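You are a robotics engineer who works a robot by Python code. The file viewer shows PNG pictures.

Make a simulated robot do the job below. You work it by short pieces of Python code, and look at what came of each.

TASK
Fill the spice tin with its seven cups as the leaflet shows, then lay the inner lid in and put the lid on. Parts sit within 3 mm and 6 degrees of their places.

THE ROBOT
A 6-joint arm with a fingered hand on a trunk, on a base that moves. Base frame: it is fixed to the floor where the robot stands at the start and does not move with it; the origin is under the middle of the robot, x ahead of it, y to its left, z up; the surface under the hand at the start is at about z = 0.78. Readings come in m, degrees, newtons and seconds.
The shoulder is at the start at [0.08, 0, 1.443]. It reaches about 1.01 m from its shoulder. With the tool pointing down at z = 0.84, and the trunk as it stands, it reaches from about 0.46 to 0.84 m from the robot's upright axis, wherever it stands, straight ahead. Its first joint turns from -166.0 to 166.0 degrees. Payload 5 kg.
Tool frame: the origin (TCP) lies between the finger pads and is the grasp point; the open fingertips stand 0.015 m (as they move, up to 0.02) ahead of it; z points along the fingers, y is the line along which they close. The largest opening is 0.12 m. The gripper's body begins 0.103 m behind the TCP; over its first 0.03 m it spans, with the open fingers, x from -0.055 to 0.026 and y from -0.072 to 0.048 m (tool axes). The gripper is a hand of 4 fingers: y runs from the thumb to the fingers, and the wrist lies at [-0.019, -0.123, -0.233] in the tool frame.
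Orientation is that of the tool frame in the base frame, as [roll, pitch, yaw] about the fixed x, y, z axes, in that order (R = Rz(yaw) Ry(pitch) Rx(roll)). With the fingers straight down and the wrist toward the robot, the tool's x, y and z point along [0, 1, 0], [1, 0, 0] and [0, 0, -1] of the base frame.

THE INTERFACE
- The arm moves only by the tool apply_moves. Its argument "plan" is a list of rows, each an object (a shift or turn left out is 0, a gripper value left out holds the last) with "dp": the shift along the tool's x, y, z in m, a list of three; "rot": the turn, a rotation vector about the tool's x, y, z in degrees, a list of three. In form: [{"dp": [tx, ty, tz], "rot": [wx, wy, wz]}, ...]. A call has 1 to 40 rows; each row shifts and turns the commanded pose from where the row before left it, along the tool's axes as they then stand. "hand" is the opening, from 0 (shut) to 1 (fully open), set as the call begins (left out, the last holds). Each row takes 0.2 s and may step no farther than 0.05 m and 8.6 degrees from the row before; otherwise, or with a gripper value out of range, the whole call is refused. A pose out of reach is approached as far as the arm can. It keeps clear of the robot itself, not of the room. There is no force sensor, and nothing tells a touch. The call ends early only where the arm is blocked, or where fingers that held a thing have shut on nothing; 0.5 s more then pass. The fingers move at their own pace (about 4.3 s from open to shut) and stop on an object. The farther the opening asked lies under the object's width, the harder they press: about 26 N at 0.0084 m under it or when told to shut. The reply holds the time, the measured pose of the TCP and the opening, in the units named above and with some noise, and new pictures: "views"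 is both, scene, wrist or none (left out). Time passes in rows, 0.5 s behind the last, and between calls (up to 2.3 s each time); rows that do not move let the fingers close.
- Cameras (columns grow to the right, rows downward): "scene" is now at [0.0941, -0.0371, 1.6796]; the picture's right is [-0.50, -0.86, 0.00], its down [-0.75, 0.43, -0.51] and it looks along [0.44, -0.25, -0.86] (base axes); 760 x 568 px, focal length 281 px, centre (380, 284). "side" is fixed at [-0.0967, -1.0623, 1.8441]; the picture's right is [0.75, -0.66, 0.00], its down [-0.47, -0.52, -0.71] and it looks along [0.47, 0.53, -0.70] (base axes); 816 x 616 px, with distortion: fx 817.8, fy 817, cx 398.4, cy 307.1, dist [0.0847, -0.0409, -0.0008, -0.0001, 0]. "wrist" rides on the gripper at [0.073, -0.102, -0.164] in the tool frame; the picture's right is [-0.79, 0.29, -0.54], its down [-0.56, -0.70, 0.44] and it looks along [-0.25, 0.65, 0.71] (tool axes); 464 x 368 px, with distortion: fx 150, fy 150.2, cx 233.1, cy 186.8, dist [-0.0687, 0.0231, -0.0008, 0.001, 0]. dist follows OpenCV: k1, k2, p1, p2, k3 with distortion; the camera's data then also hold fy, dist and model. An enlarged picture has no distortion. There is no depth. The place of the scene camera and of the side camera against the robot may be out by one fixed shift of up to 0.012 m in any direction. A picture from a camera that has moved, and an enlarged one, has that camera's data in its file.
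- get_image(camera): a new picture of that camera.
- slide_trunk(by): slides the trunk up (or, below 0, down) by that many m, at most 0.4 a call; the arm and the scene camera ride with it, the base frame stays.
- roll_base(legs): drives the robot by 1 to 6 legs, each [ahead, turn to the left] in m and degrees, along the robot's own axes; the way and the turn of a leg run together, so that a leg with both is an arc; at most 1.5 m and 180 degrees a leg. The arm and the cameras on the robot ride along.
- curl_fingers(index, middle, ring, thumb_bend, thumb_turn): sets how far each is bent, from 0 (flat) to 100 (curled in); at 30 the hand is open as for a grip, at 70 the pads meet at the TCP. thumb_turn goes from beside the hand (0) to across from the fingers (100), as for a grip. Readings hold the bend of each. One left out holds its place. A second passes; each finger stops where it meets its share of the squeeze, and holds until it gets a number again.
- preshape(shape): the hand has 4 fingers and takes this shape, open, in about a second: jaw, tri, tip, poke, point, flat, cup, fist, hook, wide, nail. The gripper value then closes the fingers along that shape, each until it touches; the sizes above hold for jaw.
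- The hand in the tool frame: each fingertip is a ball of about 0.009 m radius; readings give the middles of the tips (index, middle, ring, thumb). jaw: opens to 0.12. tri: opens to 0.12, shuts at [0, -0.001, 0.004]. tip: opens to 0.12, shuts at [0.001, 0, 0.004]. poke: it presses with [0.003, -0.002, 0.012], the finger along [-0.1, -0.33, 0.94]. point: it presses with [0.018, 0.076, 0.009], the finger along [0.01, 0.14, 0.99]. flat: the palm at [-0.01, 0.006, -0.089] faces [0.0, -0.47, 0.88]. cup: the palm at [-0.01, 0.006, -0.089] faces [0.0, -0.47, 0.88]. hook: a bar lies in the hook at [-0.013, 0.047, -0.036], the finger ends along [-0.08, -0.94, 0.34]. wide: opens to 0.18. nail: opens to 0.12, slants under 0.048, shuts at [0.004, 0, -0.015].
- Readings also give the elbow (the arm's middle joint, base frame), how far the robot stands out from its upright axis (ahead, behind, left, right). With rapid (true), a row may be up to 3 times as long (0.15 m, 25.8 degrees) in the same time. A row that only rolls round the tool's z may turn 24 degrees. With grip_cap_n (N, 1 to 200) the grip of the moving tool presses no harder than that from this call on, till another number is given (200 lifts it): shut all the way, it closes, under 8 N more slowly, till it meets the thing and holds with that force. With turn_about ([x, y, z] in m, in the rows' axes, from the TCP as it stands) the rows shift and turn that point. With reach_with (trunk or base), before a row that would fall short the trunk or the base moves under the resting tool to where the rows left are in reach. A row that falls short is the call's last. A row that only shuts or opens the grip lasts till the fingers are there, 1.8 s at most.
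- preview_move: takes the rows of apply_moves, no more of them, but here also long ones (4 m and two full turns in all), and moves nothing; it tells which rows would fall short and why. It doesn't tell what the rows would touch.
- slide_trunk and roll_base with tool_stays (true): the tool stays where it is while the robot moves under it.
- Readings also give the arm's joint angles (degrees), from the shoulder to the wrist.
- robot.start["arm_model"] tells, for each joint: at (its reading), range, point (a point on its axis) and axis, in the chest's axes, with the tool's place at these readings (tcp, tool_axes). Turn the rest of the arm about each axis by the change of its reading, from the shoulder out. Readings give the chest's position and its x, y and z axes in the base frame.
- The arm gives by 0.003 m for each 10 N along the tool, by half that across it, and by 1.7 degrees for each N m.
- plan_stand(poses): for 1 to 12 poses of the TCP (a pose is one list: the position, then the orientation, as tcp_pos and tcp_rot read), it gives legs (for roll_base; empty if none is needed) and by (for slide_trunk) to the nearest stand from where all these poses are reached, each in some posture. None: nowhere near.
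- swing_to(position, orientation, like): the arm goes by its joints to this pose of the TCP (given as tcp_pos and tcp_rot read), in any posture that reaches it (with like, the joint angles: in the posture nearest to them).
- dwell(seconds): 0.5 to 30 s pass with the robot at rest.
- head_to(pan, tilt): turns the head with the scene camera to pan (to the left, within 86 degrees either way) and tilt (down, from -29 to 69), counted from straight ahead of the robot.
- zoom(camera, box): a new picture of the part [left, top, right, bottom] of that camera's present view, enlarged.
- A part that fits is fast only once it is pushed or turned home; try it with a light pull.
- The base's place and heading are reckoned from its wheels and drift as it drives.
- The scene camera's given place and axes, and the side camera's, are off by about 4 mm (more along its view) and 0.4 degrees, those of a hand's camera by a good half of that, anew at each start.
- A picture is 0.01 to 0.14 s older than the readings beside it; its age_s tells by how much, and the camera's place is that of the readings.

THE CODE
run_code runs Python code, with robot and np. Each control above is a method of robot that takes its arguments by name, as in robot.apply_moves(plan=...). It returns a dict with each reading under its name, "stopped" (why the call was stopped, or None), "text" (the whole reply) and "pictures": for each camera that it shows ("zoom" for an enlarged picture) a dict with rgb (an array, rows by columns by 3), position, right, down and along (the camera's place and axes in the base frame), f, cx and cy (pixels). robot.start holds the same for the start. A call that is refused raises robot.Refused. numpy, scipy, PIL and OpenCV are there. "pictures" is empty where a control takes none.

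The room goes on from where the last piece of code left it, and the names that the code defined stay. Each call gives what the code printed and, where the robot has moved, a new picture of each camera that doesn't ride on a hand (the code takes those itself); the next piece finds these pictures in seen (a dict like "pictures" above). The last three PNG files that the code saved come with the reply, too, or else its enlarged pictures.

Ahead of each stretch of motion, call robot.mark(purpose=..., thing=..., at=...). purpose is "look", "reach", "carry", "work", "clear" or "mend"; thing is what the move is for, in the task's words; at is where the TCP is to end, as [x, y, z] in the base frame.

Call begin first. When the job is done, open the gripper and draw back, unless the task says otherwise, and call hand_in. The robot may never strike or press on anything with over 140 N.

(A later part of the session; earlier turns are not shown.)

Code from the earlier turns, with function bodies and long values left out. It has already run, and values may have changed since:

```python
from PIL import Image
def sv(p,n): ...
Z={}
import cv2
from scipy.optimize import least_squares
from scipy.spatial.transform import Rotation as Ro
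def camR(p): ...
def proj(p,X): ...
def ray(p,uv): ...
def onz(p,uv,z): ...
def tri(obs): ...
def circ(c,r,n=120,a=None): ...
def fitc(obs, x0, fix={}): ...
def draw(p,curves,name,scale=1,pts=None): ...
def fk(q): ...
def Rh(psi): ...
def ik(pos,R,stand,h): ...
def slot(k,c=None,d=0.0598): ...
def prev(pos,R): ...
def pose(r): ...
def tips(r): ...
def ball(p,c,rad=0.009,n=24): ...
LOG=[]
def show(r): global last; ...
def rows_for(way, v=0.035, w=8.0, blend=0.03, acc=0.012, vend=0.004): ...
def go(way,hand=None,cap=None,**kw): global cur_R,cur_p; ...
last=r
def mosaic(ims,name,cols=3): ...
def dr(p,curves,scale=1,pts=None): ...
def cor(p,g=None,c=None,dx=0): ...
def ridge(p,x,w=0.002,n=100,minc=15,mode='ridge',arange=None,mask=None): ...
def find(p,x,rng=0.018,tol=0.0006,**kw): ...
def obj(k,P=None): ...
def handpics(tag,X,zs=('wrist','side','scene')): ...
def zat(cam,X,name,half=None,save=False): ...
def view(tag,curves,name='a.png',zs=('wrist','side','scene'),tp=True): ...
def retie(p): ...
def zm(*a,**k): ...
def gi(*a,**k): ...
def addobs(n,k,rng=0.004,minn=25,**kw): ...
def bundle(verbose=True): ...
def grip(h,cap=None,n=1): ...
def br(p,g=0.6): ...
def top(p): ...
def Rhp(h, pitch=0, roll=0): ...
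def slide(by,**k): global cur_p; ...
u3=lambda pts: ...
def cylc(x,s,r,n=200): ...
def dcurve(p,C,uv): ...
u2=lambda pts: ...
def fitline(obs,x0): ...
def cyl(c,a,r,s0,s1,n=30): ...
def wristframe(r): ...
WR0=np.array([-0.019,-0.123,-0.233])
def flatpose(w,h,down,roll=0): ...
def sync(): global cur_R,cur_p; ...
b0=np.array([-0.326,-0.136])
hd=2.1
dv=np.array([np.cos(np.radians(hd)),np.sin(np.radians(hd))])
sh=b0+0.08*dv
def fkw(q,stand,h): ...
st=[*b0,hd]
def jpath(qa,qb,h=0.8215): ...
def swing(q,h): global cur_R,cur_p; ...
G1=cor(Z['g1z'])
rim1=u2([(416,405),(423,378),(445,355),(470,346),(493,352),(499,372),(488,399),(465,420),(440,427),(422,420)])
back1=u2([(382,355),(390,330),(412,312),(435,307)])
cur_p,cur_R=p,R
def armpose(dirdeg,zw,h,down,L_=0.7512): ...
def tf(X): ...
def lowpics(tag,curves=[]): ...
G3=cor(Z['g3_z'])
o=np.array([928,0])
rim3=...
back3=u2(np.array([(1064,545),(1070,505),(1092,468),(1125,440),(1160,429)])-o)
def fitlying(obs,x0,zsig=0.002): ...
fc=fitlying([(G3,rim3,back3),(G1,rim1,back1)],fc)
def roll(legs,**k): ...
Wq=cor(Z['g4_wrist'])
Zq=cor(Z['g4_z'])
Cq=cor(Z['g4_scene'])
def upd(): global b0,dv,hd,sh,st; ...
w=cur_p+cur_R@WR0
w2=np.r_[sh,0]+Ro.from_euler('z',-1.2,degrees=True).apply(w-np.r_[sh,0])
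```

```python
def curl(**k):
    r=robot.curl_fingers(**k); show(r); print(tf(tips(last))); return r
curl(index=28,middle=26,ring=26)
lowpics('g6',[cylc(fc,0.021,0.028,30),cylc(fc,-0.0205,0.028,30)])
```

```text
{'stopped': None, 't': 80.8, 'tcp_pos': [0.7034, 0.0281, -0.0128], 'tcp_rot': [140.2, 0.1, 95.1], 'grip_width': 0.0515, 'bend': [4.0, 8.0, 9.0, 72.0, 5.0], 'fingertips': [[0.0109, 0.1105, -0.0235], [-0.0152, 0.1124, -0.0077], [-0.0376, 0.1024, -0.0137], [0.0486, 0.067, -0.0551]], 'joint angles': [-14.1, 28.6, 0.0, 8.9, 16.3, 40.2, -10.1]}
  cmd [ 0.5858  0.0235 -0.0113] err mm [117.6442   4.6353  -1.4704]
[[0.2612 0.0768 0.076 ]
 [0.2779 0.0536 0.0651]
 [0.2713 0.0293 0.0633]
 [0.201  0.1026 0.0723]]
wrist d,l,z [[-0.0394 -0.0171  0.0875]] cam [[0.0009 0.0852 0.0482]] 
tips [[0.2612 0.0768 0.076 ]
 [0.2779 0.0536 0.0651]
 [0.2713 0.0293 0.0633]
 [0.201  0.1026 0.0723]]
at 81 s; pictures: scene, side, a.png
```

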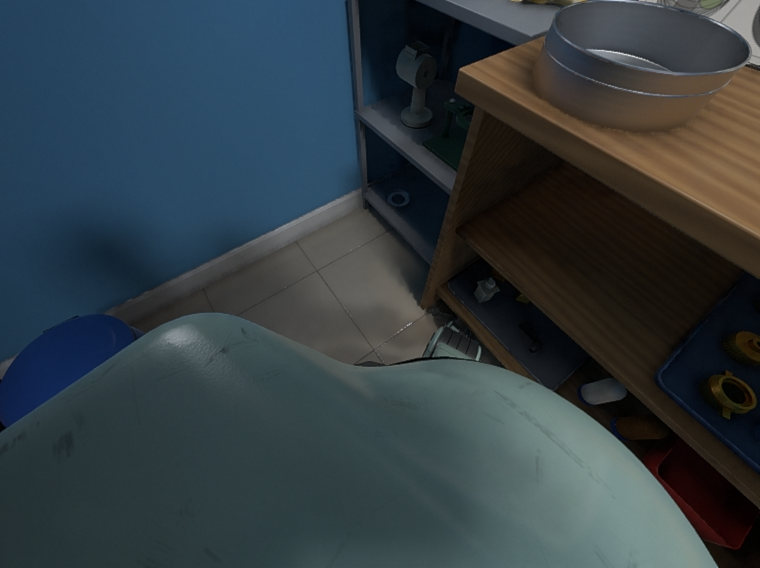

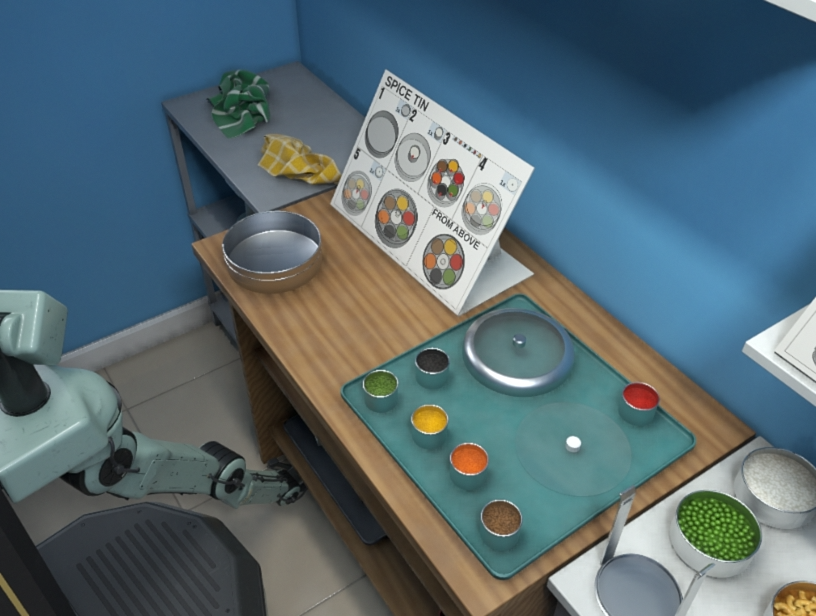

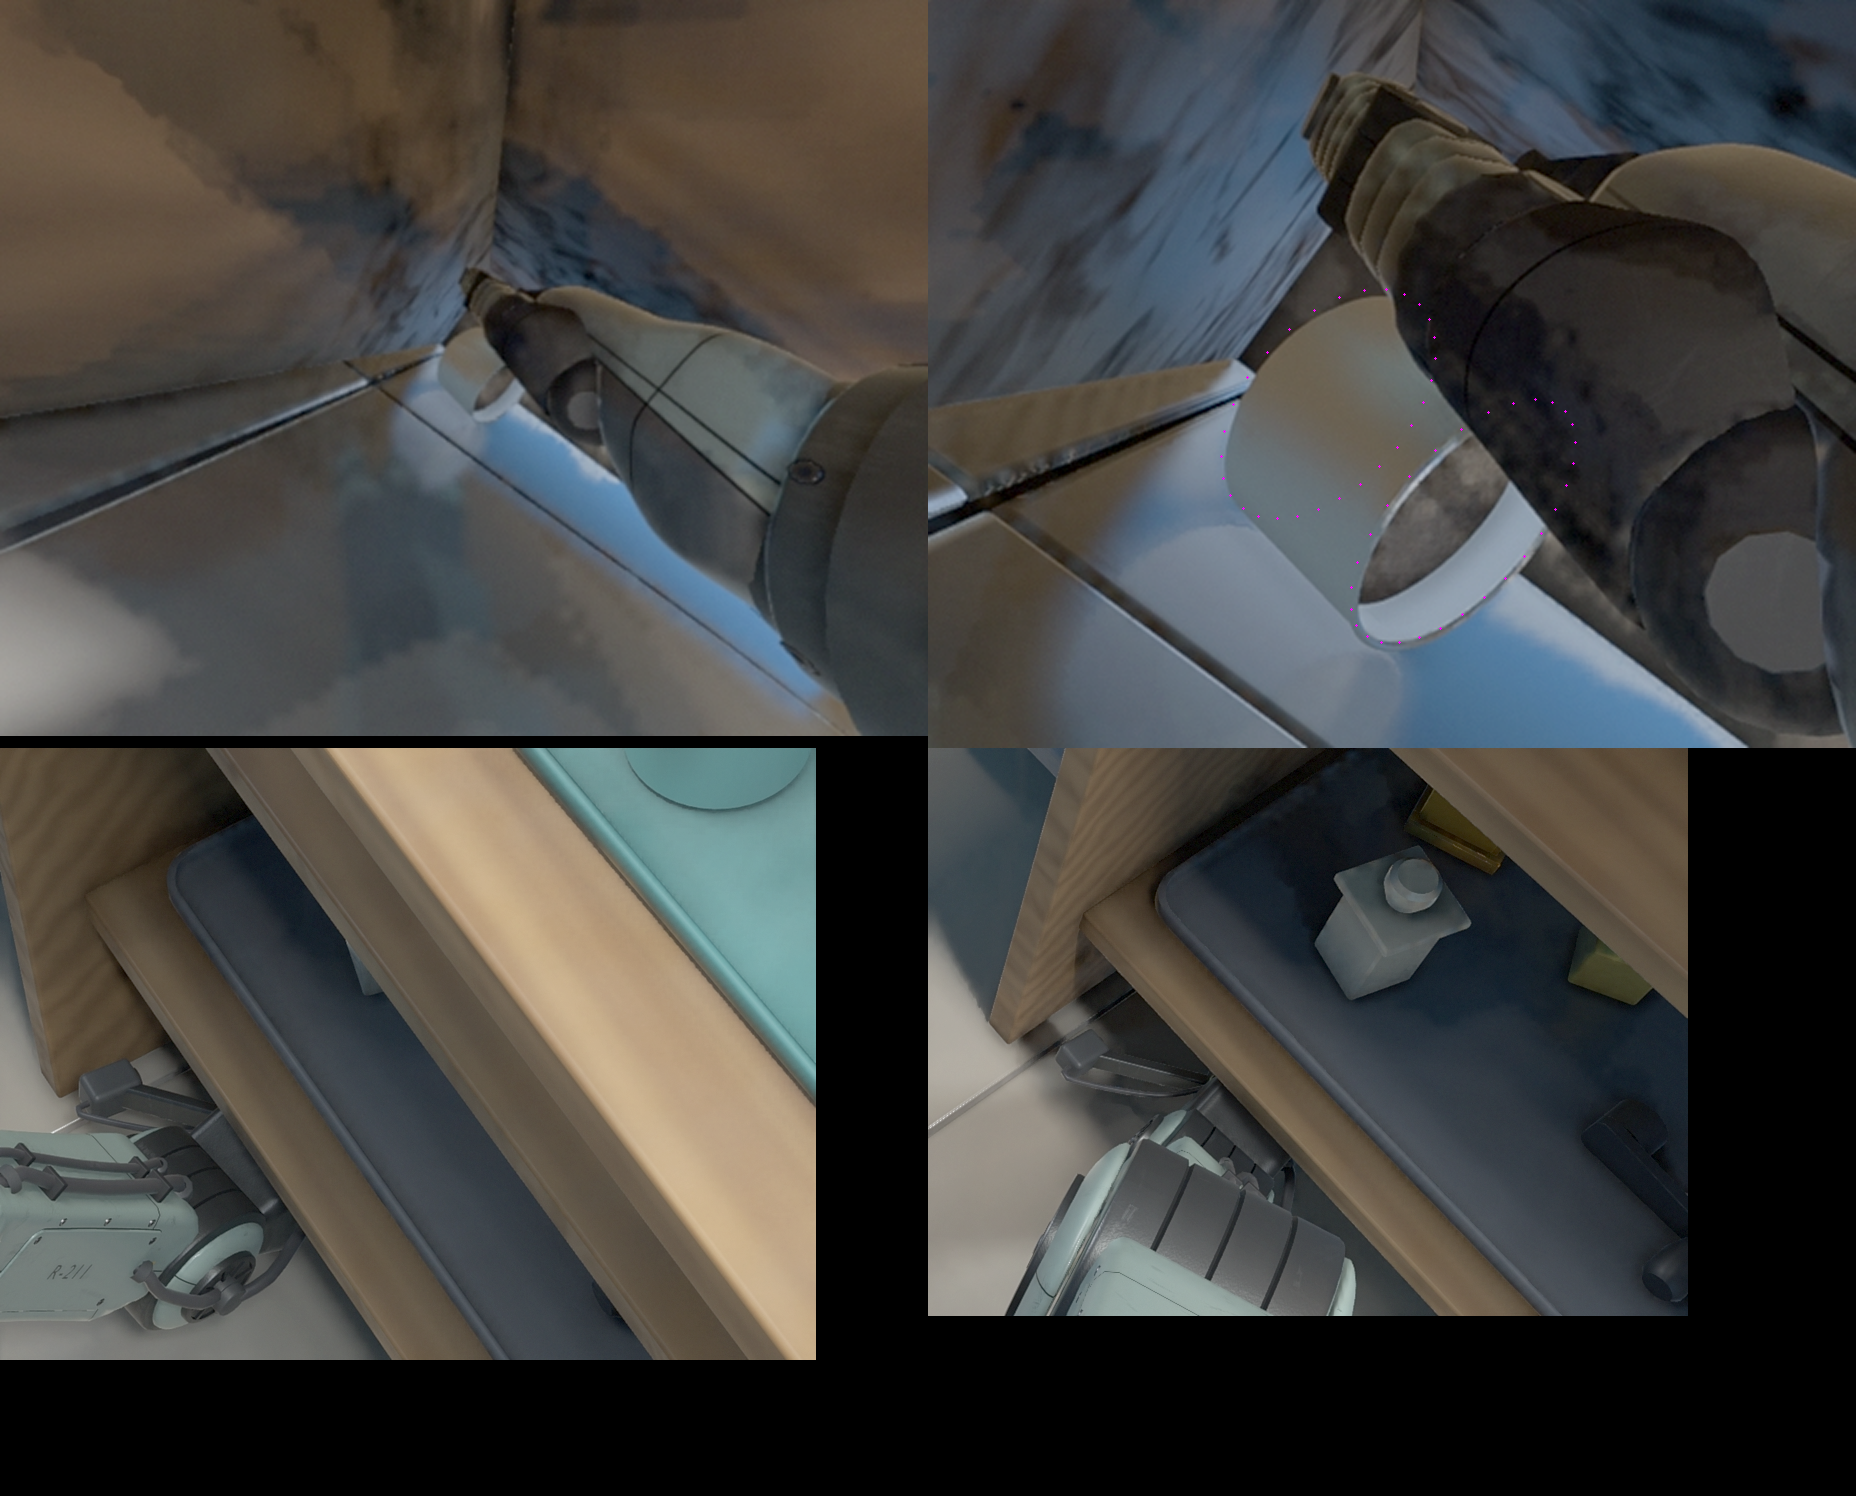

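```python
r=robot.dwell(seconds=1); show(r); print(tf(tips(last))); print(LOG[-2]['text'][-500:])
zat('wrist',np.vstack([circ(t,0.025) for t in tips(last)]+[circ([fc[0],fc[1],0.02],0.06)]),'g7_z',save=True);
```

```text
{'stopped': None, 't': 81.8, 'tcp_pos': [0.7035, 0.0281, -0.0127], 'tcp_rot': [140.2, 0.1, 95.1], 'grip_width': 0.0509, 'bend': [8.0, 12.0, 17.0, 34.0, 6.0], 'fingertips': [[0.0107, 0.105, -0.0183], [-0.0148, 0.1045, -0.0024], [-0.0371, 0.091, -0.0059], [0.0486, 0.067, -0.0551]], 'joint angles': [-14.1, 28.6, 0.0, 8.9, 16.3, 40.2, -10.1]}
  cmd [ 0.5858  0.0235 -0.0113] err mm [117.7442   4.6353  -1.3704]
[[0.2605 0.0764 0.0686]
 [0.2753 0.0535 0.0561]
 [0.2676 0.029  0.0501]
 [0.2011 0.1026 0.0724]]
5.0]
fingertips: [[0.0109, 0.1105, -0.0235], [-0.0152, 0.1124, -0.0077], [-0.0376, 0.1024, -0.0137], [0.0486, 0.067, -0.0551]]
joint angles: [-14.1, 28.6, 0.0, 8.9, 16.3, 40.2, -10.1]
elbow: [0.2907, -0.0602, 0.3816]
trunk travel left (down, up): [0.0, 0.84]
robot x, y, heading: [-0.0097, -0.1255, 1.7]
stands out: [0.809, 0.296, 0.338, 0.338]
chest position: [-0.0085, -0.1263, 0.7206]
chest axes: [[0.9995, 0.0315, -0.0001], [-0.0315, 0.9995, 0.0], [0.0001, 0.0, 1.0]]
head pan, tilt: [44.9, 59.9]
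at 82 s; pictures: scene, side, g7_z.png
```

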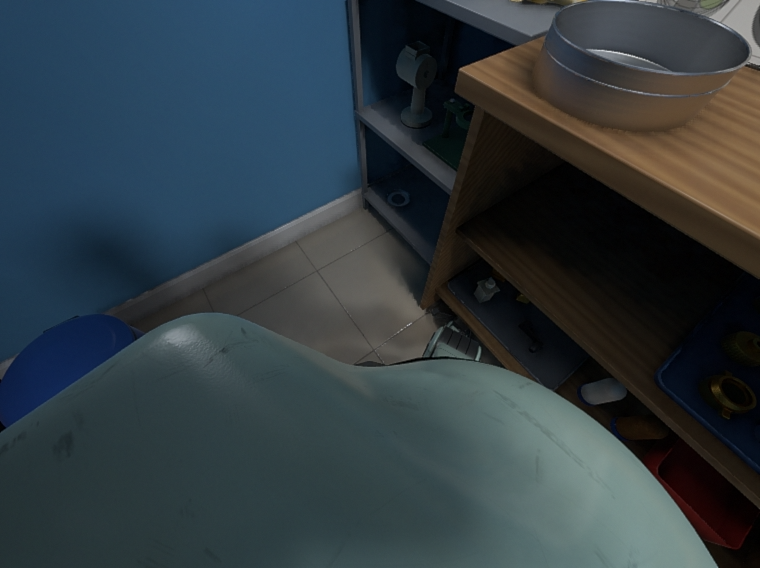

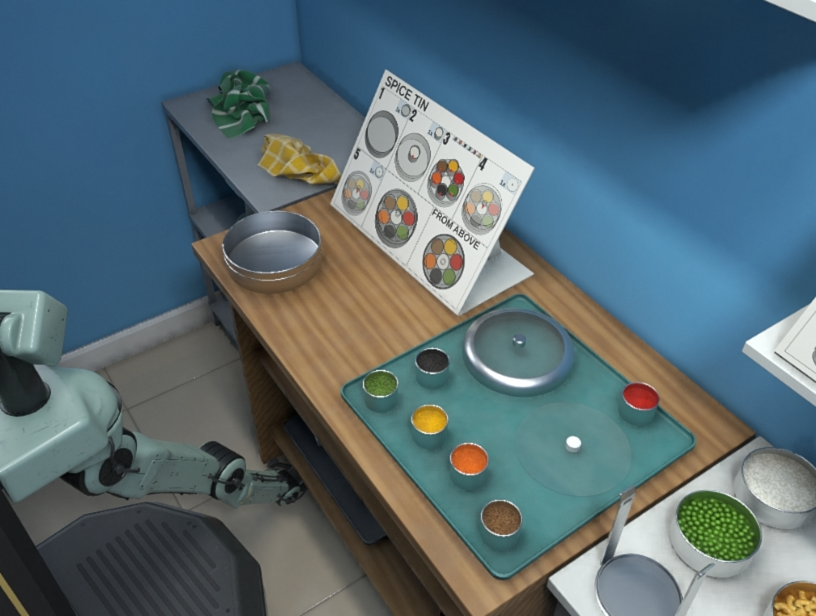

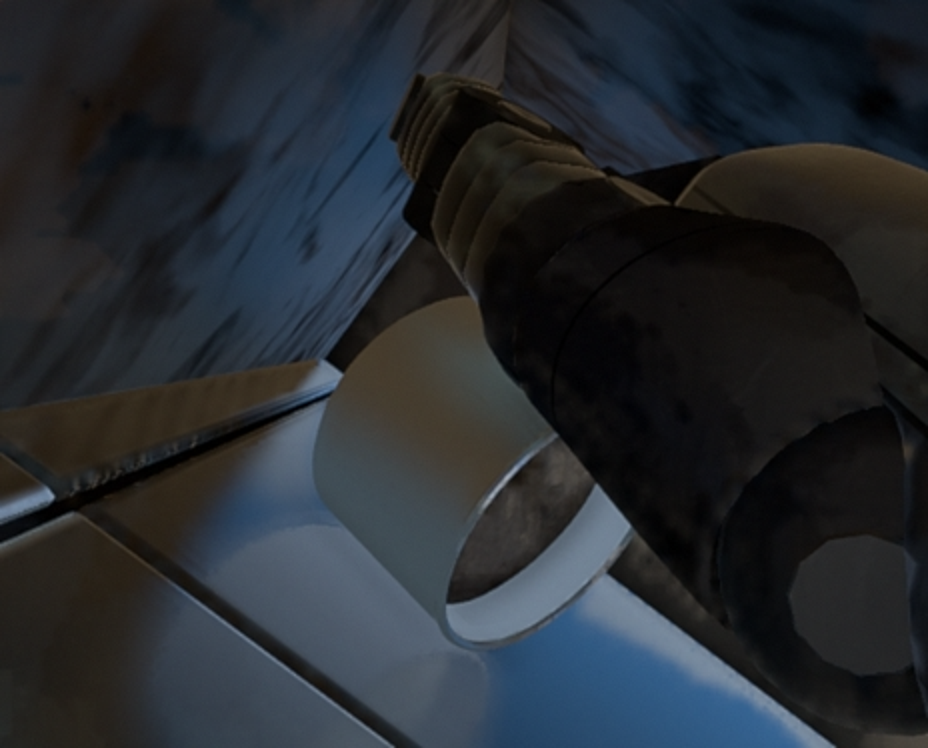

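```python
curl(index=36,middle=34,ring=34)
r=robot.dwell(seconds=3); show(r); print(tf(tips(last)))
def wz(tag):
    p=zm('wrist',[180,130,310,233],tag,False); q=dict(cor(p)); q['rgb']=br(q,0.65); Image.fromarray(dr(q,[ball(q,t,0.0083) for t in tips(last)[:3]],2)).save('a.png')
wz('g8_z')
```

```text
{'stopped': None, 't': 83.1, 'tcp_pos': [0.7031, 0.0274, -0.012], 'tcp_rot': [140.1, 0.1, 95.1], 'grip_width': 0.0516, 'bend': [16.0, 18.0, 21.0, 33.0, 16.0], 'fingertips': [[0.0099, 0.093, -0.0082], [-0.0146, 0.0911, 0.0029], [-0.0369, 0.0832, -0.0026], [0.0486, 0.067, -0.0551]], 'joint angles': [-14.1, 28.6, 0.0, 8.9, 16.2, 40.3, -10.1]}
  cmd [ 0.5858  0.0235 -0.0113] err mm [117.3442   3.9353  -0.6704]
[[0.2576 0.0743 0.0539]
 [0.2681 0.0514 0.0442]
 [0.2634 0.0276 0.0434]
 [0.2006 0.1019 0.0732]]
{'stopped': None, 't': 86.1, 'tcp_pos': [0.7029, 0.0273, -0.0122], 'tcp_rot': [140.1, 0.1, 95.1], 'grip_width': 0.0516, 'bend': [16.0, 18.0, 24.0, 33.0, 16.0], 'fingertips': [[0.0099, 0.093, -0.0082], [-0.0146, 0.0911, 0.0029], [-0.0371, 0.0796, 0.0007], [0.0486, 0.067, -0.0551]], 'joint angles': [-14.1, 28.6, 0.0, 8.9, 16.2, 40.3, -10.1]}
  cmd [ 0.5858  0.0235 -0.0113] err mm [117.1442   3.8353  -0.8704]
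[[0.2574 0.0741 0.0537]
 [0.268  0.0513 0.044 ]
 [0.2626 0.0272 0.0384]
 [0.2004 0.1017 0.073 ]]
at 86 s; pictures: scene, side, a.png
```

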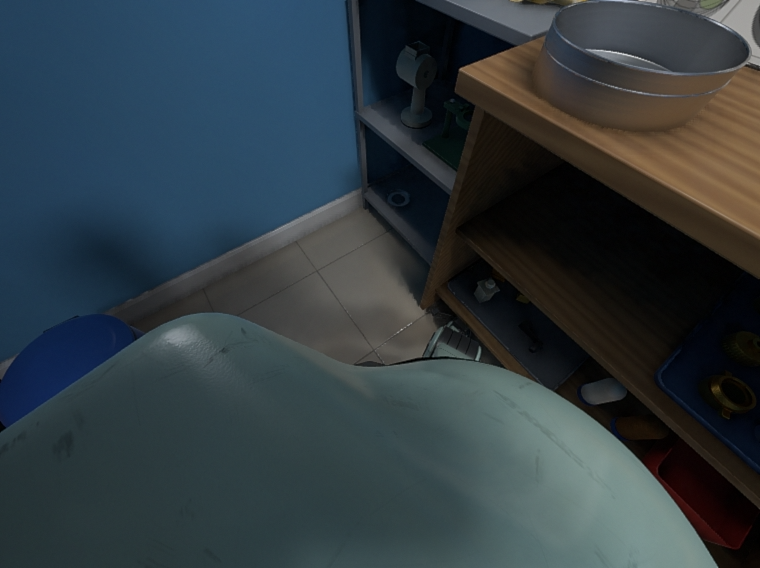

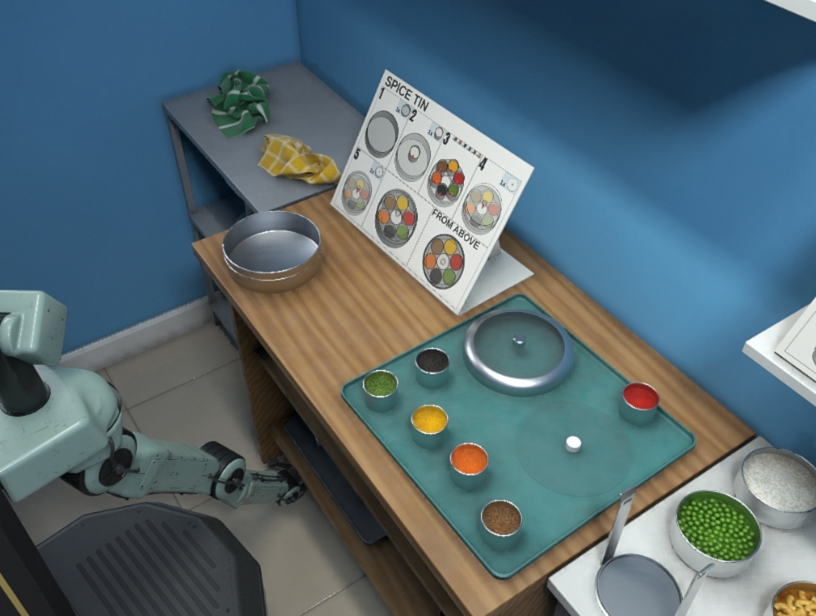

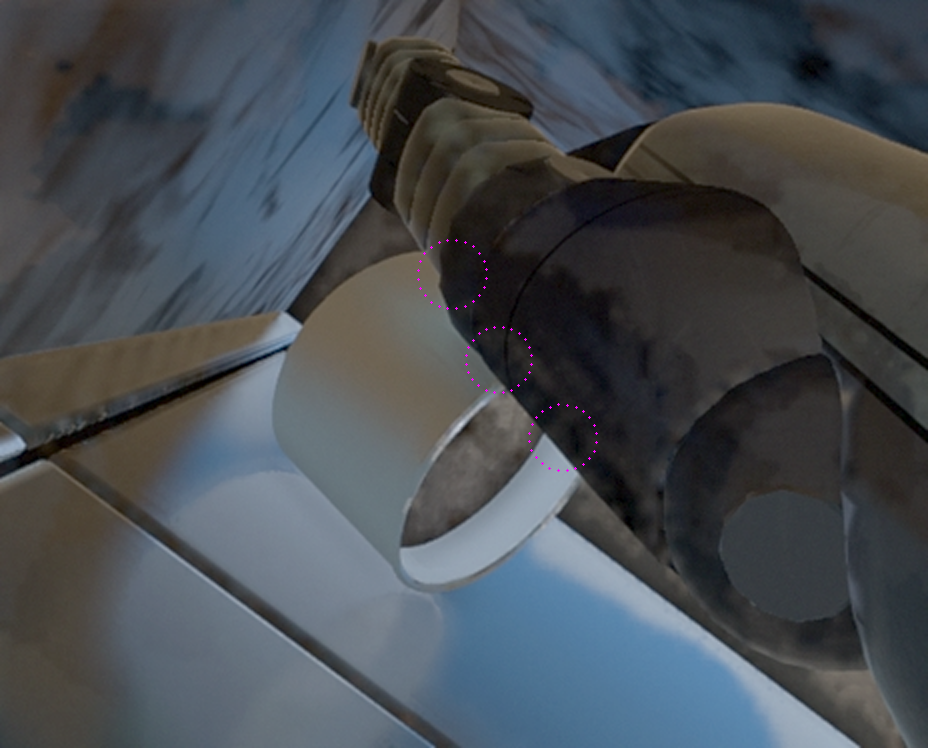

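```python
q=cor(Z['g8_z']); P,R=pose(last); w=wristframe(last)[0]
for uv in u2([(640,140),(680,114),(750,103),(820,116)]):
    r_=ray(q,uv)[0]; print([tf(q['position']+r_*s)[0].round(4) for s in (0.15,0.17,0.19)])
sync(); upd()
w=cur_p+cur_R@WR0; p,R=flatpose(w,5.1,10.3)
go([(p,R)],v=0.006,acc=0.004,cap=15); print(tf(tips(last)))
curl(index=36,middle=34,ring=34)
r=robot.dwell(seconds=1); show(r); print(tf(tips(last)))
wz('g9_z')
```

```text
[array([0.1476, 0.0678, 0.0813]), array([0.167 , 0.0661, 0.0856]), array([0.1865, 0.0643, 0.0898])]
[array([0.1461, 0.0659, 0.0868]), array([0.1654, 0.0639, 0.0918]), array([0.1846, 0.0618, 0.0967])]
[array([0.1437, 0.0598, 0.0926]), array([0.1626, 0.057 , 0.0984]), array([0.1816, 0.0541, 0.1041])]
[array([0.1413, 0.0521, 0.0959]), array([0.1599, 0.0482, 0.1021]), array([0.1785, 0.0443, 0.1083])]
sync [0.1226 0.8575 0.7213]
PREVIEW would fall short: row 3 (row 3: the arm would meet the robot's body; short by 0.004 m and 1.0 degrees; no clear posture reaches the last pose from here; with reach_with the robot looks for a place from which the rows are in reach)
fingertips at the last pose, as now bent (base frame): [[0.769, 0.044, 0.07], [0.779, 0.02, 0.059], [0.769, -0.003, 0.054], [0.715, 0.078, 0.087]]
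Traceback (most recent call last):
  File "code52", line 7, in <module>
    go([(p,R)],v=0.006,acc=0.004,cap=15); print(tf(tips(last)))
    ~~^^^^^^^^^^^^^^^^^^^^^^^^^^^^^^^^^^
  File "code11", line 37, in go
    if not t.startswith('every row'): print('PREVIEW',t); raise RuntimeError('not in reach')
                                                          ^^^^^^^^^^^^^^^^^^^^^^^^^^^^^^^^^^
RuntimeError: not in reach
at 86 s; pictures: scene, side
```

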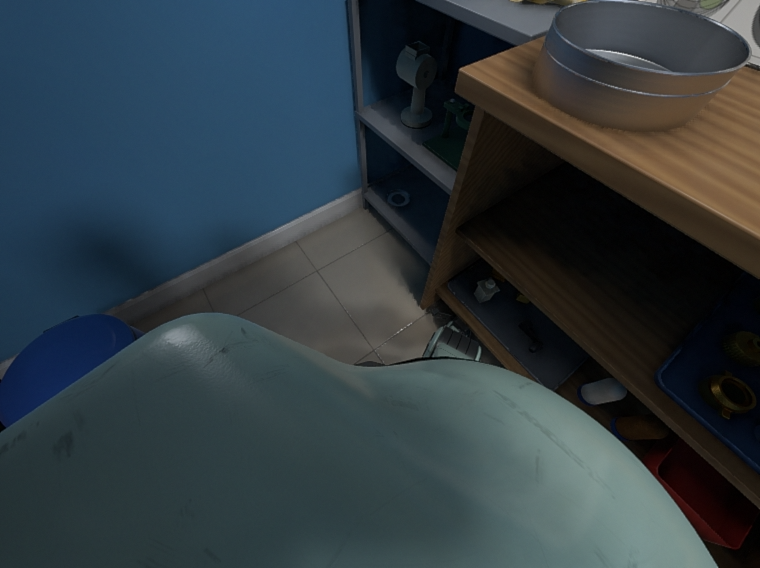

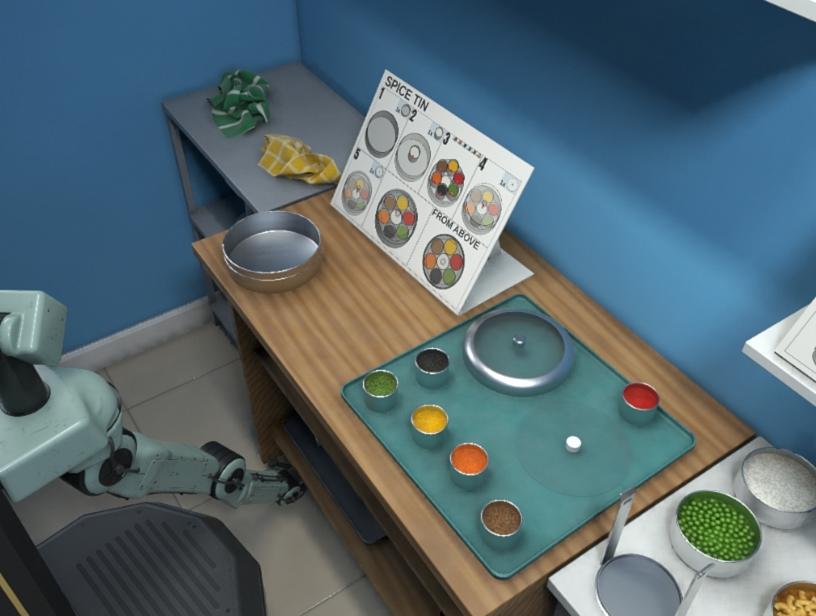

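```python
d2=np.array([np.cos(np.radians(16)),np.sin(np.radians(16))])
for df,dz in [(0.004,0.002),(0.004,0.0015),(0.005,0.002),(0.004,0.001),(0.004,0.0025),(0.006,0.003)]:
    p,R=flatpose(w+np.r_[d2*df,dz],5.1,11.2)
    t=robot.preview_move(plan=rows_for([(p,R)],v=0.006,acc=0.004)[0])['text']; print(df,dz,t[:100])
    if t.startswith('every'): break
go([(p,R)],v=0.006,acc=0.004,cap=15); print(tf(wristframe(last)[0]),tf(tips(last)))
curl(index=36,middle=34,ring=34)
r=robot.dwell(seconds=1); show(r); print(tf(tips(last)))
wz('g9_z')
```

```text
0.004 0.002 every row is in reach
fingertips at the last pose, as now bent (base frame): [[0.772, 0.045, 0.067],
4 rows
{'stopped': None, 't': 87.3, 'tcp_pos': [0.7088, 0.029, -0.0025], 'tcp_rot': [138.4, 0.0, 95.1], 'grip_width': 0.052, 'bend': [17.0, 22.0, 29.0, 33.0, 16.0], 'fingertips': [[0.0097, 0.091, -0.0073], [-0.0133, 0.0848, 0.006], [-0.036, 0.0709, 0.0011], [0.0486, 0.067, -0.0551]], 'joint angles': [-14.2, 29.1, 0.0, 8.7, 15.9, 41.8, -9.9]}
  cmd [ 0.71    0.0297 -0.0013] err mm [-1.2161 -0.7161 -1.193 ]
[[-0.037  -0.0164  0.0901]] [[0.2603 0.0756 0.0634]
 [0.2691 0.054  0.0493]
 [0.2604 0.029  0.0437]
 [0.2036 0.1034 0.0832]]
{'stopped': None, 't': 88.6, 'tcp_pos': [0.7102, 0.0292, -0.0026], 'tcp_rot': [138.2, 0.0, 95.1], 'grip_width': 0.0554, 'bend': [29.0, 28.0, 34.0, 33.0, 15.0], 'fingertips': [[0.0088, 0.0744, 0.0008], [-0.0145, 0.0731, 0.0065], [-0.0359, 0.0632, 0.0004], [0.0486, 0.067, -0.0551]], 'joint angles': [-14.2, 29.1, 0.0, 8.6, 15.9, 42.1, -9.8]}
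  cmd [ 0.71    0.0297 -0.0013] err mm [ 0.1839 -0.5161 -1.293 ]
[[0.2548 0.0736 0.0464]
 [0.2623 0.0514 0.0413]
 [0.2556 0.0281 0.0392]
 [0.2047 0.1038 0.0831]]
{'stopped': None, 't': 89.6, 'tcp_pos': [0.7103, 0.0292, -0.0025], 'tcp_rot': [138.0, 0.1, 95.1], 'grip_width': 0.0554, 'bend': [29.0, 32.0, 34.0, 33.0, 15.0], 'fingertips': [[0.0088, 0.0744, 0.0008], [-0.0149, 0.066, 0.0055], [-0.0359, 0.0632, 0.0004], [0.0486, 0.067, -0.0551]], 'joint angles': [-14.2, 29.1, 0.0, 8.7, 15.9, 42.1, -9.8]}
  cmd [ 0.71    0.0297 -0.0013] err mm [ 0.2839 -0.5161 -1.193 ]
[[0.2547 0.0737 0.0467]
 [0.2565 0.0498 0.0376]
 [0.2555 0.0282 0.0396]
 [0.2045 0.1038 0.0832]]
at 90 s; pictures: scene, side, a.png
```

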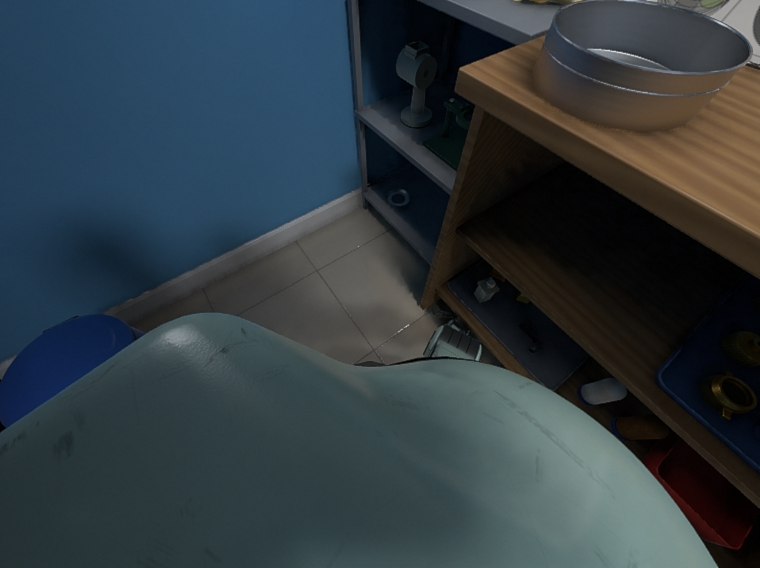

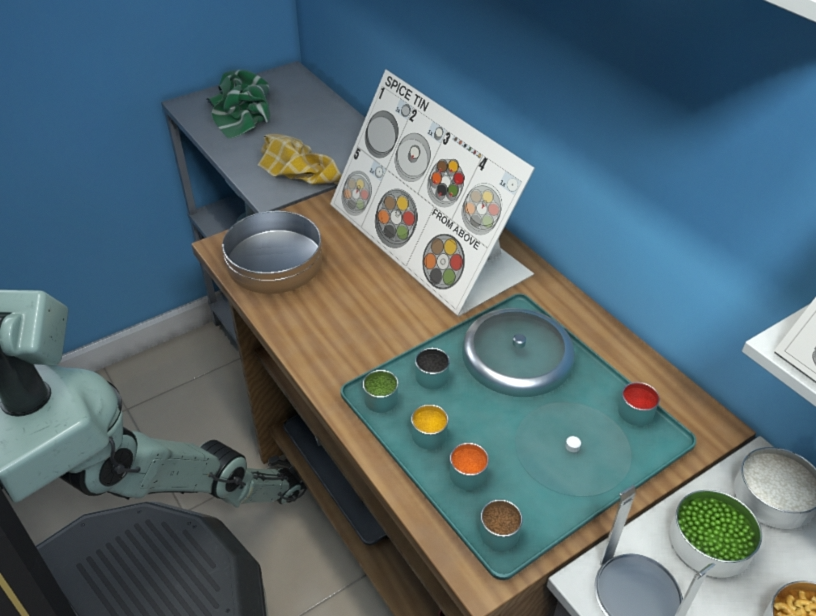

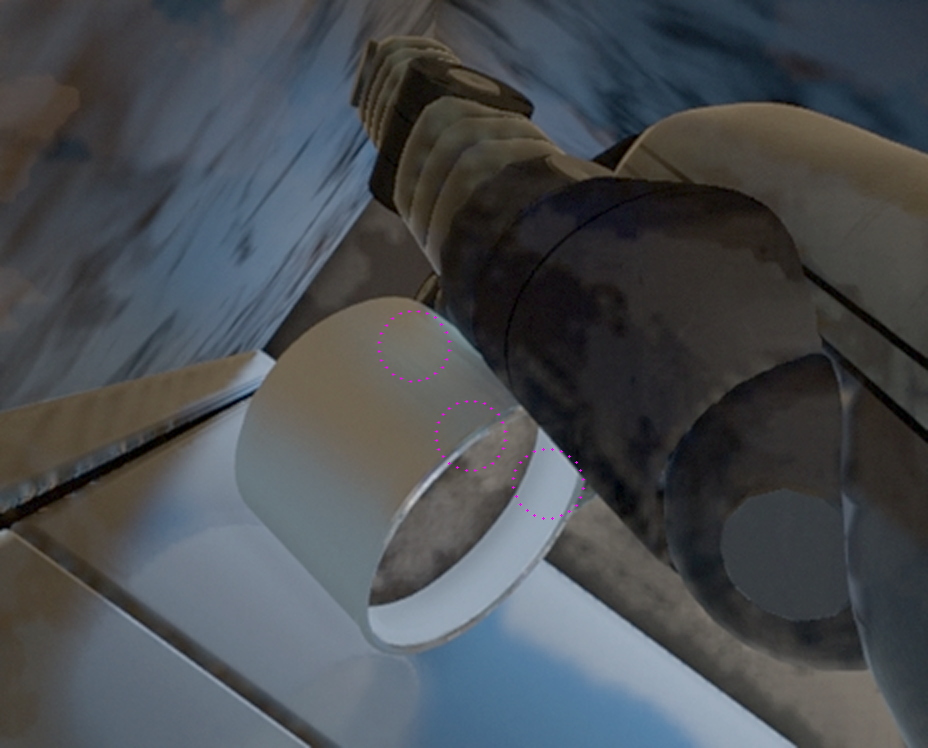

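```python
curl(index=54,middle=52,ring=54)
r=robot.dwell(seconds=1.5); show(r); print(tf(tips(last)))
def wz(tag):
    p=zm('wrist',[165,130,315,249],tag,False); q=dict(cor(p)); q['rgb']=br(q,0.65); Image.fromarray(dr(q,[ball(q,t,0.0083) for t in tips(last)[:3]],2)).save('a.png')
wz('g10_z')
```

```text
{'stopped': None, 't': 90.9, 'tcp_pos': [0.7101, 0.0293, -0.0028], 'tcp_rot': [138.2, 0.0, 95.1], 'grip_width': 0.0561, 'bend': [29.0, 52.0, 53.0, 33.0, 15.0], 'fingertips': [[0.0084, 0.0729, 0.0022], [-0.0139, 0.037, 0.004], [-0.0359, 0.0346, 0.0002], [0.0486, 0.067, -0.0551]], 'joint angles': [-14.1, 29.0, 0.0, 8.8, 15.9, 41.9, -9.8]}
  cmd [ 0.71    0.0297 -0.0013] err mm [ 0.0839 -0.4161 -1.493 ]
[[0.2546 0.0733 0.0442]
 [0.2341 0.0462 0.0189]
 [0.2344 0.0238 0.0201]
 [0.2046 0.1038 0.0829]]
{'stopped': None, 't': 92.6, 'tcp_pos': [0.71, 0.0292, -0.003], 'tcp_rot': [138.3, 0.0, 95.1], 'grip_width': 0.0567, 'bend': [30.0, 52.0, 54.0, 33.0, 15.0], 'fingertips': [[0.0082, 0.0707, 0.0016], [-0.0143, 0.0353, 0.0056], [-0.0354, 0.0347, -0.0002], [0.0486, 0.067, -0.0551]], 'joint angles': [-14.2, 29.0, 0.0, 8.7, 15.9, 41.9, -9.8]}
  cmd [ 0.71    0.0297 -0.0013] err mm [-0.0161 -0.5161 -1.693 ]
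[[0.2526 0.0726 0.0428]
 [0.234  0.0457 0.0163]
 [0.2341 0.0241 0.0202]
 [0.2047 0.1038 0.0827]]
at 93 s; pictures: scene, side, a.png
```

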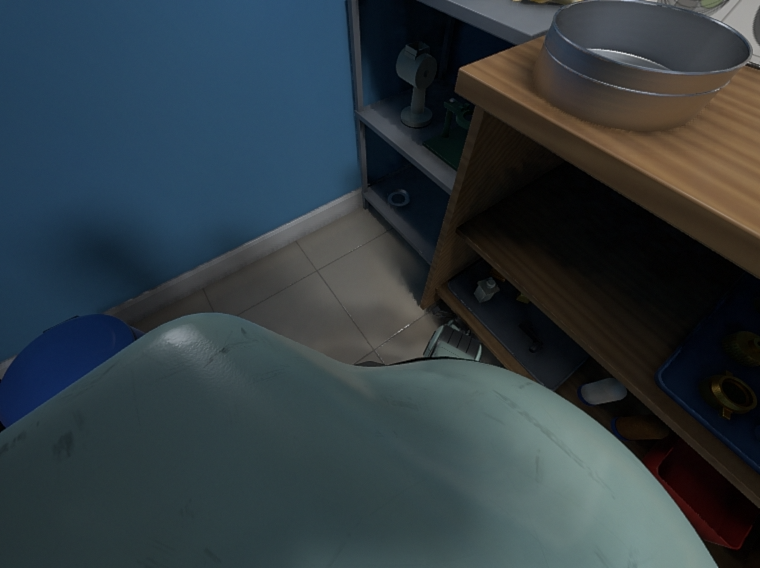

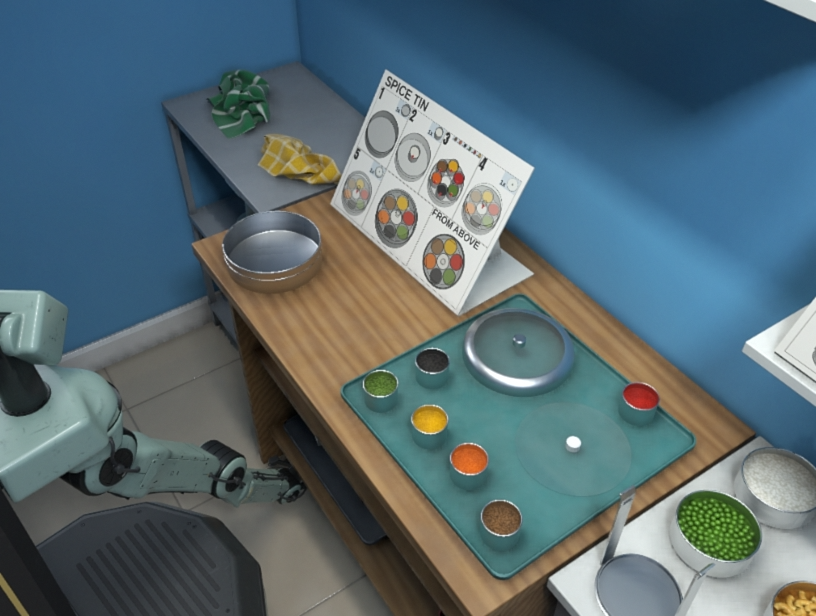

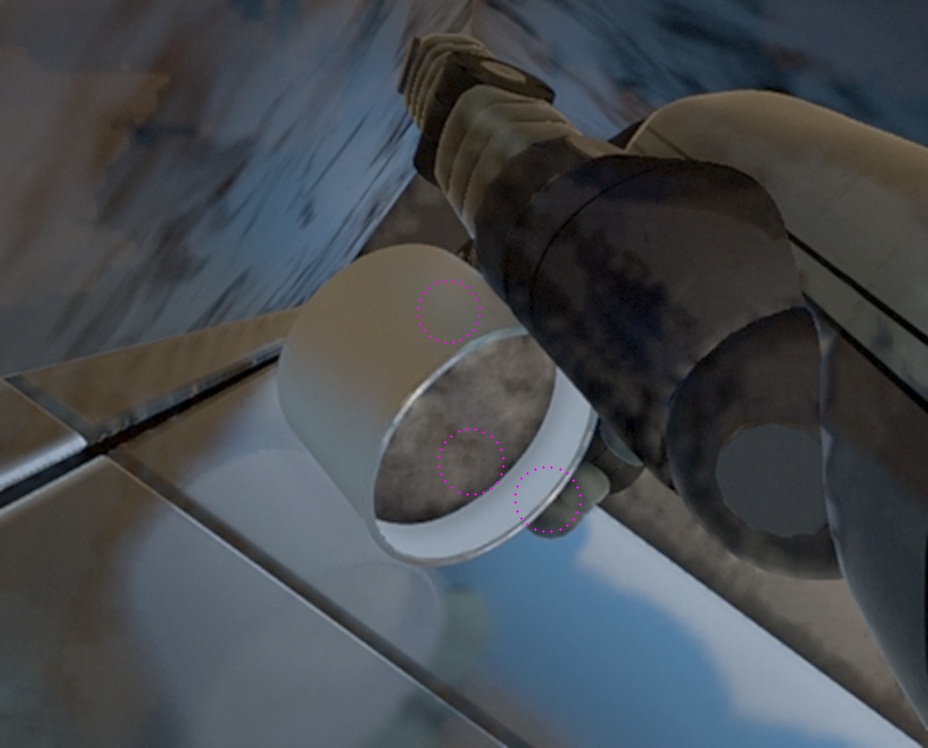

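```python
q=cor(Z['g10_z'])
fc=fitlying([(q,u2([(372,510),(379,455),(405,405),(445,363),(490,335),(525,331),(597,415),(580,465),(545,513),(495,548),(440,564),(395,552)]),u2([(278,390),(287,335),(320,283),(365,252),(410,243)]))],fc)
roll([[-0.05,0]]); print(tf(tips(last))); wz('g11_z')
```

```text
[ 0.7097  0.0415 -2.5299  0.0285] -144.9549264839306 table frame [[0.1998 0.0656 0.0285]] 5.633390122127353
{'stopped': None, 't': 94.1, 'tcp_pos': [0.6624, 0.0268, 0.0009], 'tcp_rot': [138.0, 0.0, 95.0], 'grip_width': 0.0577, 'bend': [32.0, 52.0, 54.0, 33.0, 15.0], 'fingertips': [[0.0083, 0.0664, 0.0033], [-0.0151, 0.0352, 0.0046], [-0.0354, 0.0347, -0.0002], [0.0486, 0.067, -0.0551]], 'joint angles': [-14.2, 29.1, 0.0, 8.9, 15.9, 42.0, -9.8]}
  cmd [ 0.71    0.0297 -0.0013] err mm [-47.6161  -2.9161   2.207 ]
[-0.058, -0.1244, 1.7] [-0.0568, -0.1272, 0.7199]
[[0.2034 0.0641 0.0429]
 [0.1863 0.0366 0.021 ]
 [0.187  0.016  0.0243]
 [0.1573 0.0956 0.0867]]
at 94 s; pictures: scene, side, a.png
```

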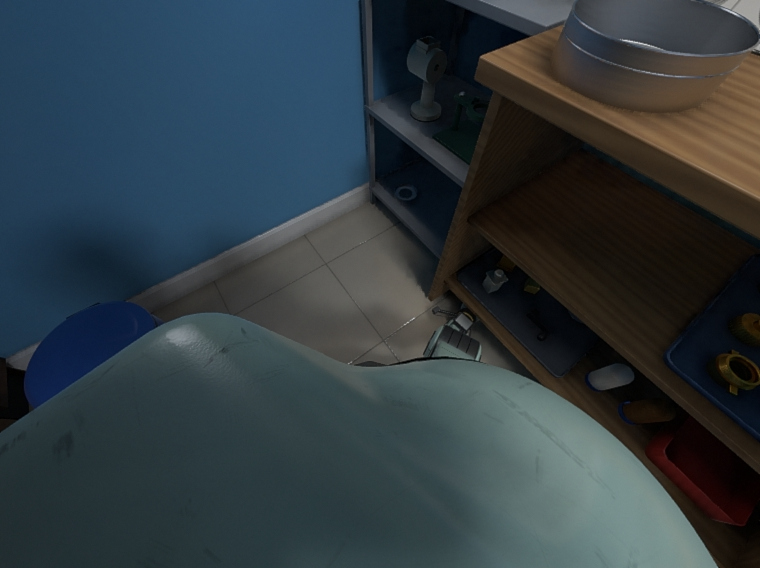

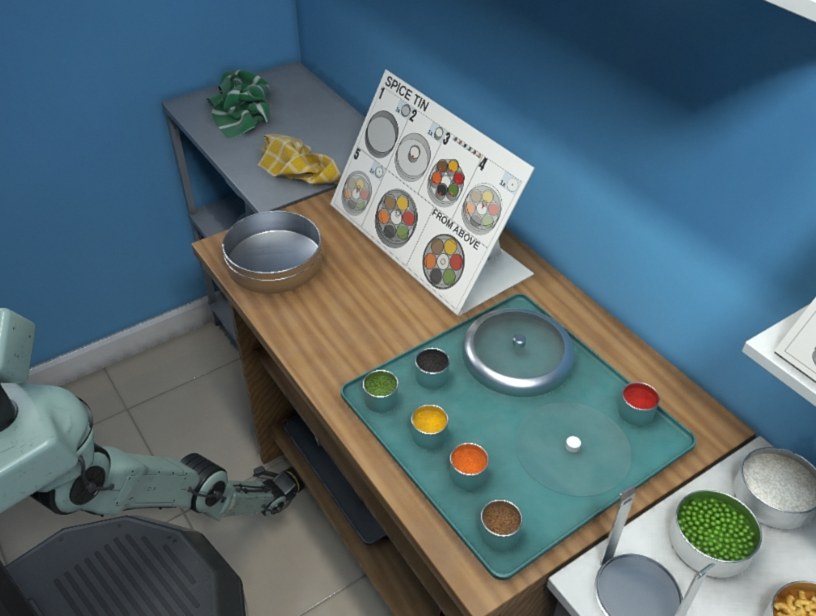

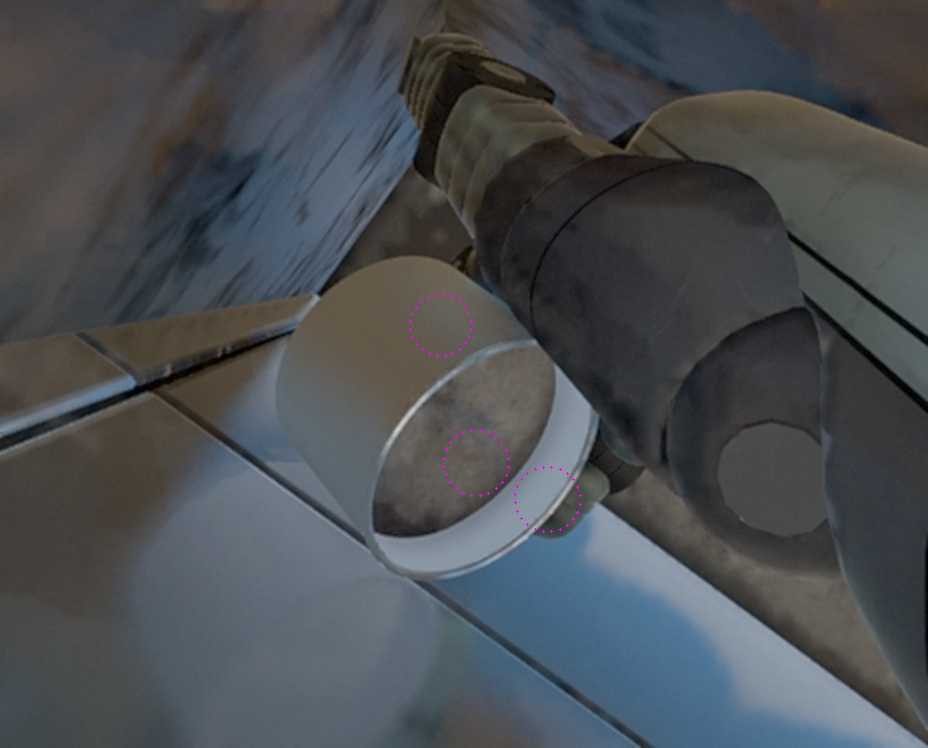

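```python
robot.mark(purpose='mend',thing='white cup',at=[0.38,0.02,0.0])
roll([[-0.13,0]]); wz('g12_z')
a,b=[cv2.cvtColor(Z[n]['rgb'],cv2.COLOR_RGB2GRAY).astype(np.float32)[110:300,120:310] for n in('g11_z','g12_z')]
print(cv2.phaseCorrelate(a,b))
```

```text
{'stopped': None, 't': 96.1, 'tcp_pos': [0.5307, 0.0226, 0.0004], 'tcp_rot': [138.0, 0.0, 94.9], 'grip_width': 0.059, 'bend': [39.0, 52.0, 54.0, 33.0, 15.0], 'fingertips': [[0.0081, 0.0562, 0.0044], [-0.0151, 0.0352, 0.0046], [-0.0354, 0.0347, -0.0002], [0.0486, 0.067, -0.0551]], 'joint angles': [-14.2, 29.1, 0.0, 8.8, 15.9, 42.0, -9.8]}
  cmd [ 0.71    0.0297 -0.0013] err mm [-179.3161   -7.1161    1.707 ]
[-0.1888, -0.1291, 1.5] [-0.1888, -0.1317, 0.7201]
((4.8726438216890955, 8.037185683259594), 0.15163720823410484)
at 96 s; pictures: scene, side, a.png
```

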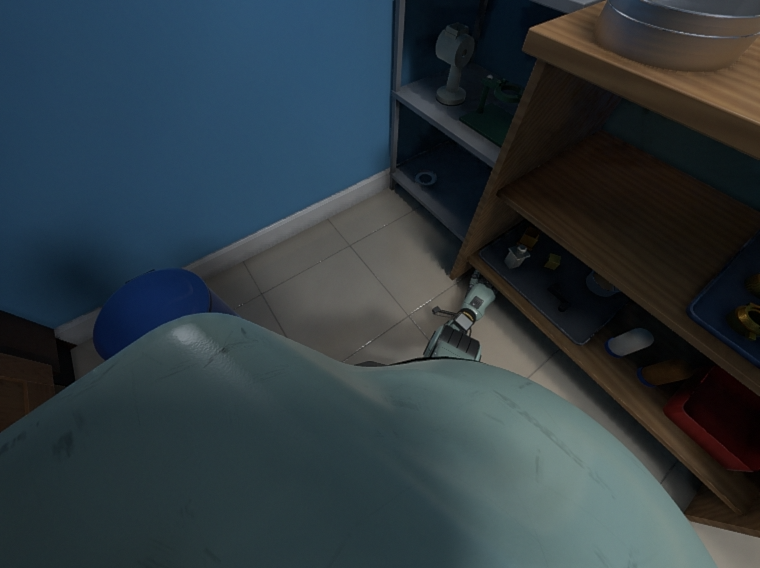

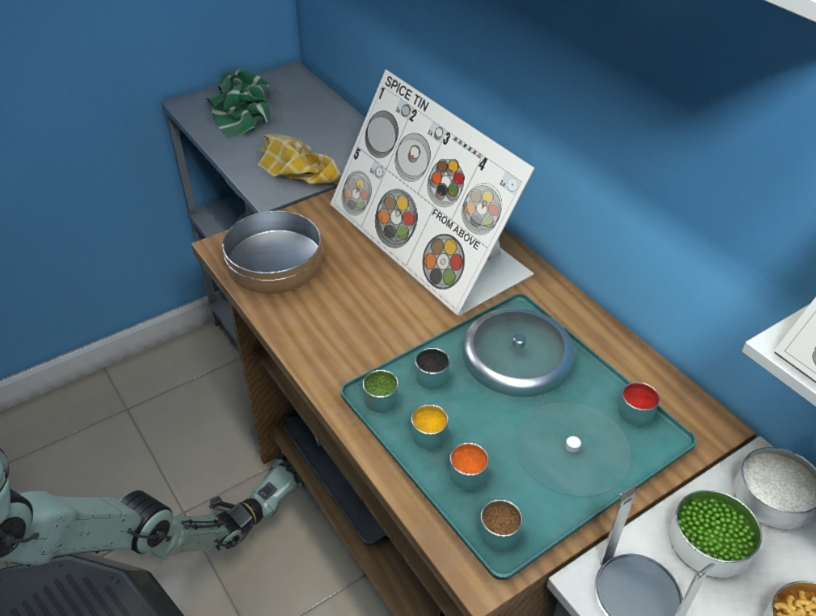

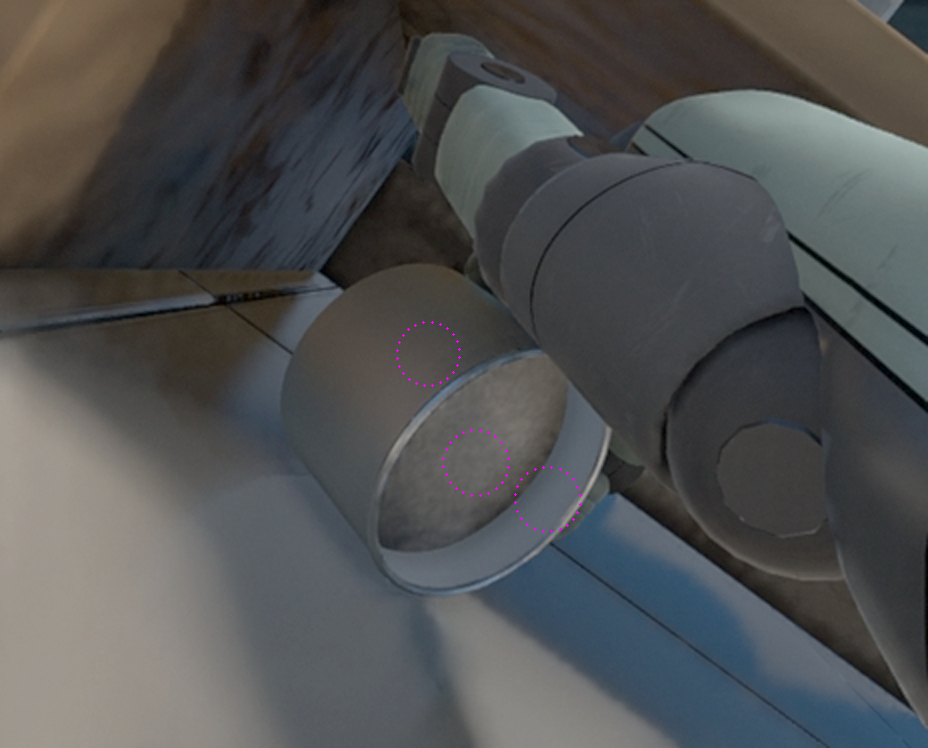

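```python
roll([[-0.17,0]]); wz('g13_z')
zat('side',circ([0.34,0.04,0.03],0.12),'g13_side',save=True);
```

```text
{'stopped': None, 't': 98.2, 'tcp_pos': [0.3561, 0.019, 0.0004], 'tcp_rot': [138.0, 0.0, 95.0], 'grip_width': 0.0599, 'bend': [50.0, 52.0, 54.0, 34.0, 9.0], 'fingertips': [[0.0077, 0.0423, 0.0005], [-0.0151, 0.0352, 0.0046], [-0.0354, 0.0347, -0.0002], [0.0486, 0.067, -0.0551]], 'joint angles': [-14.2, 29.1, 0.0, 8.8, 15.9, 42.0, -9.8]}
  cmd [ 0.71    0.0297 -0.0013] err mm [-353.9161  -10.7161    1.707 ]
[-0.3598, -0.1408, 1.5] [-0.3633, -0.1366, 0.7202]
at 98 s; pictures: scene, side, a.png, g13_side.png
```

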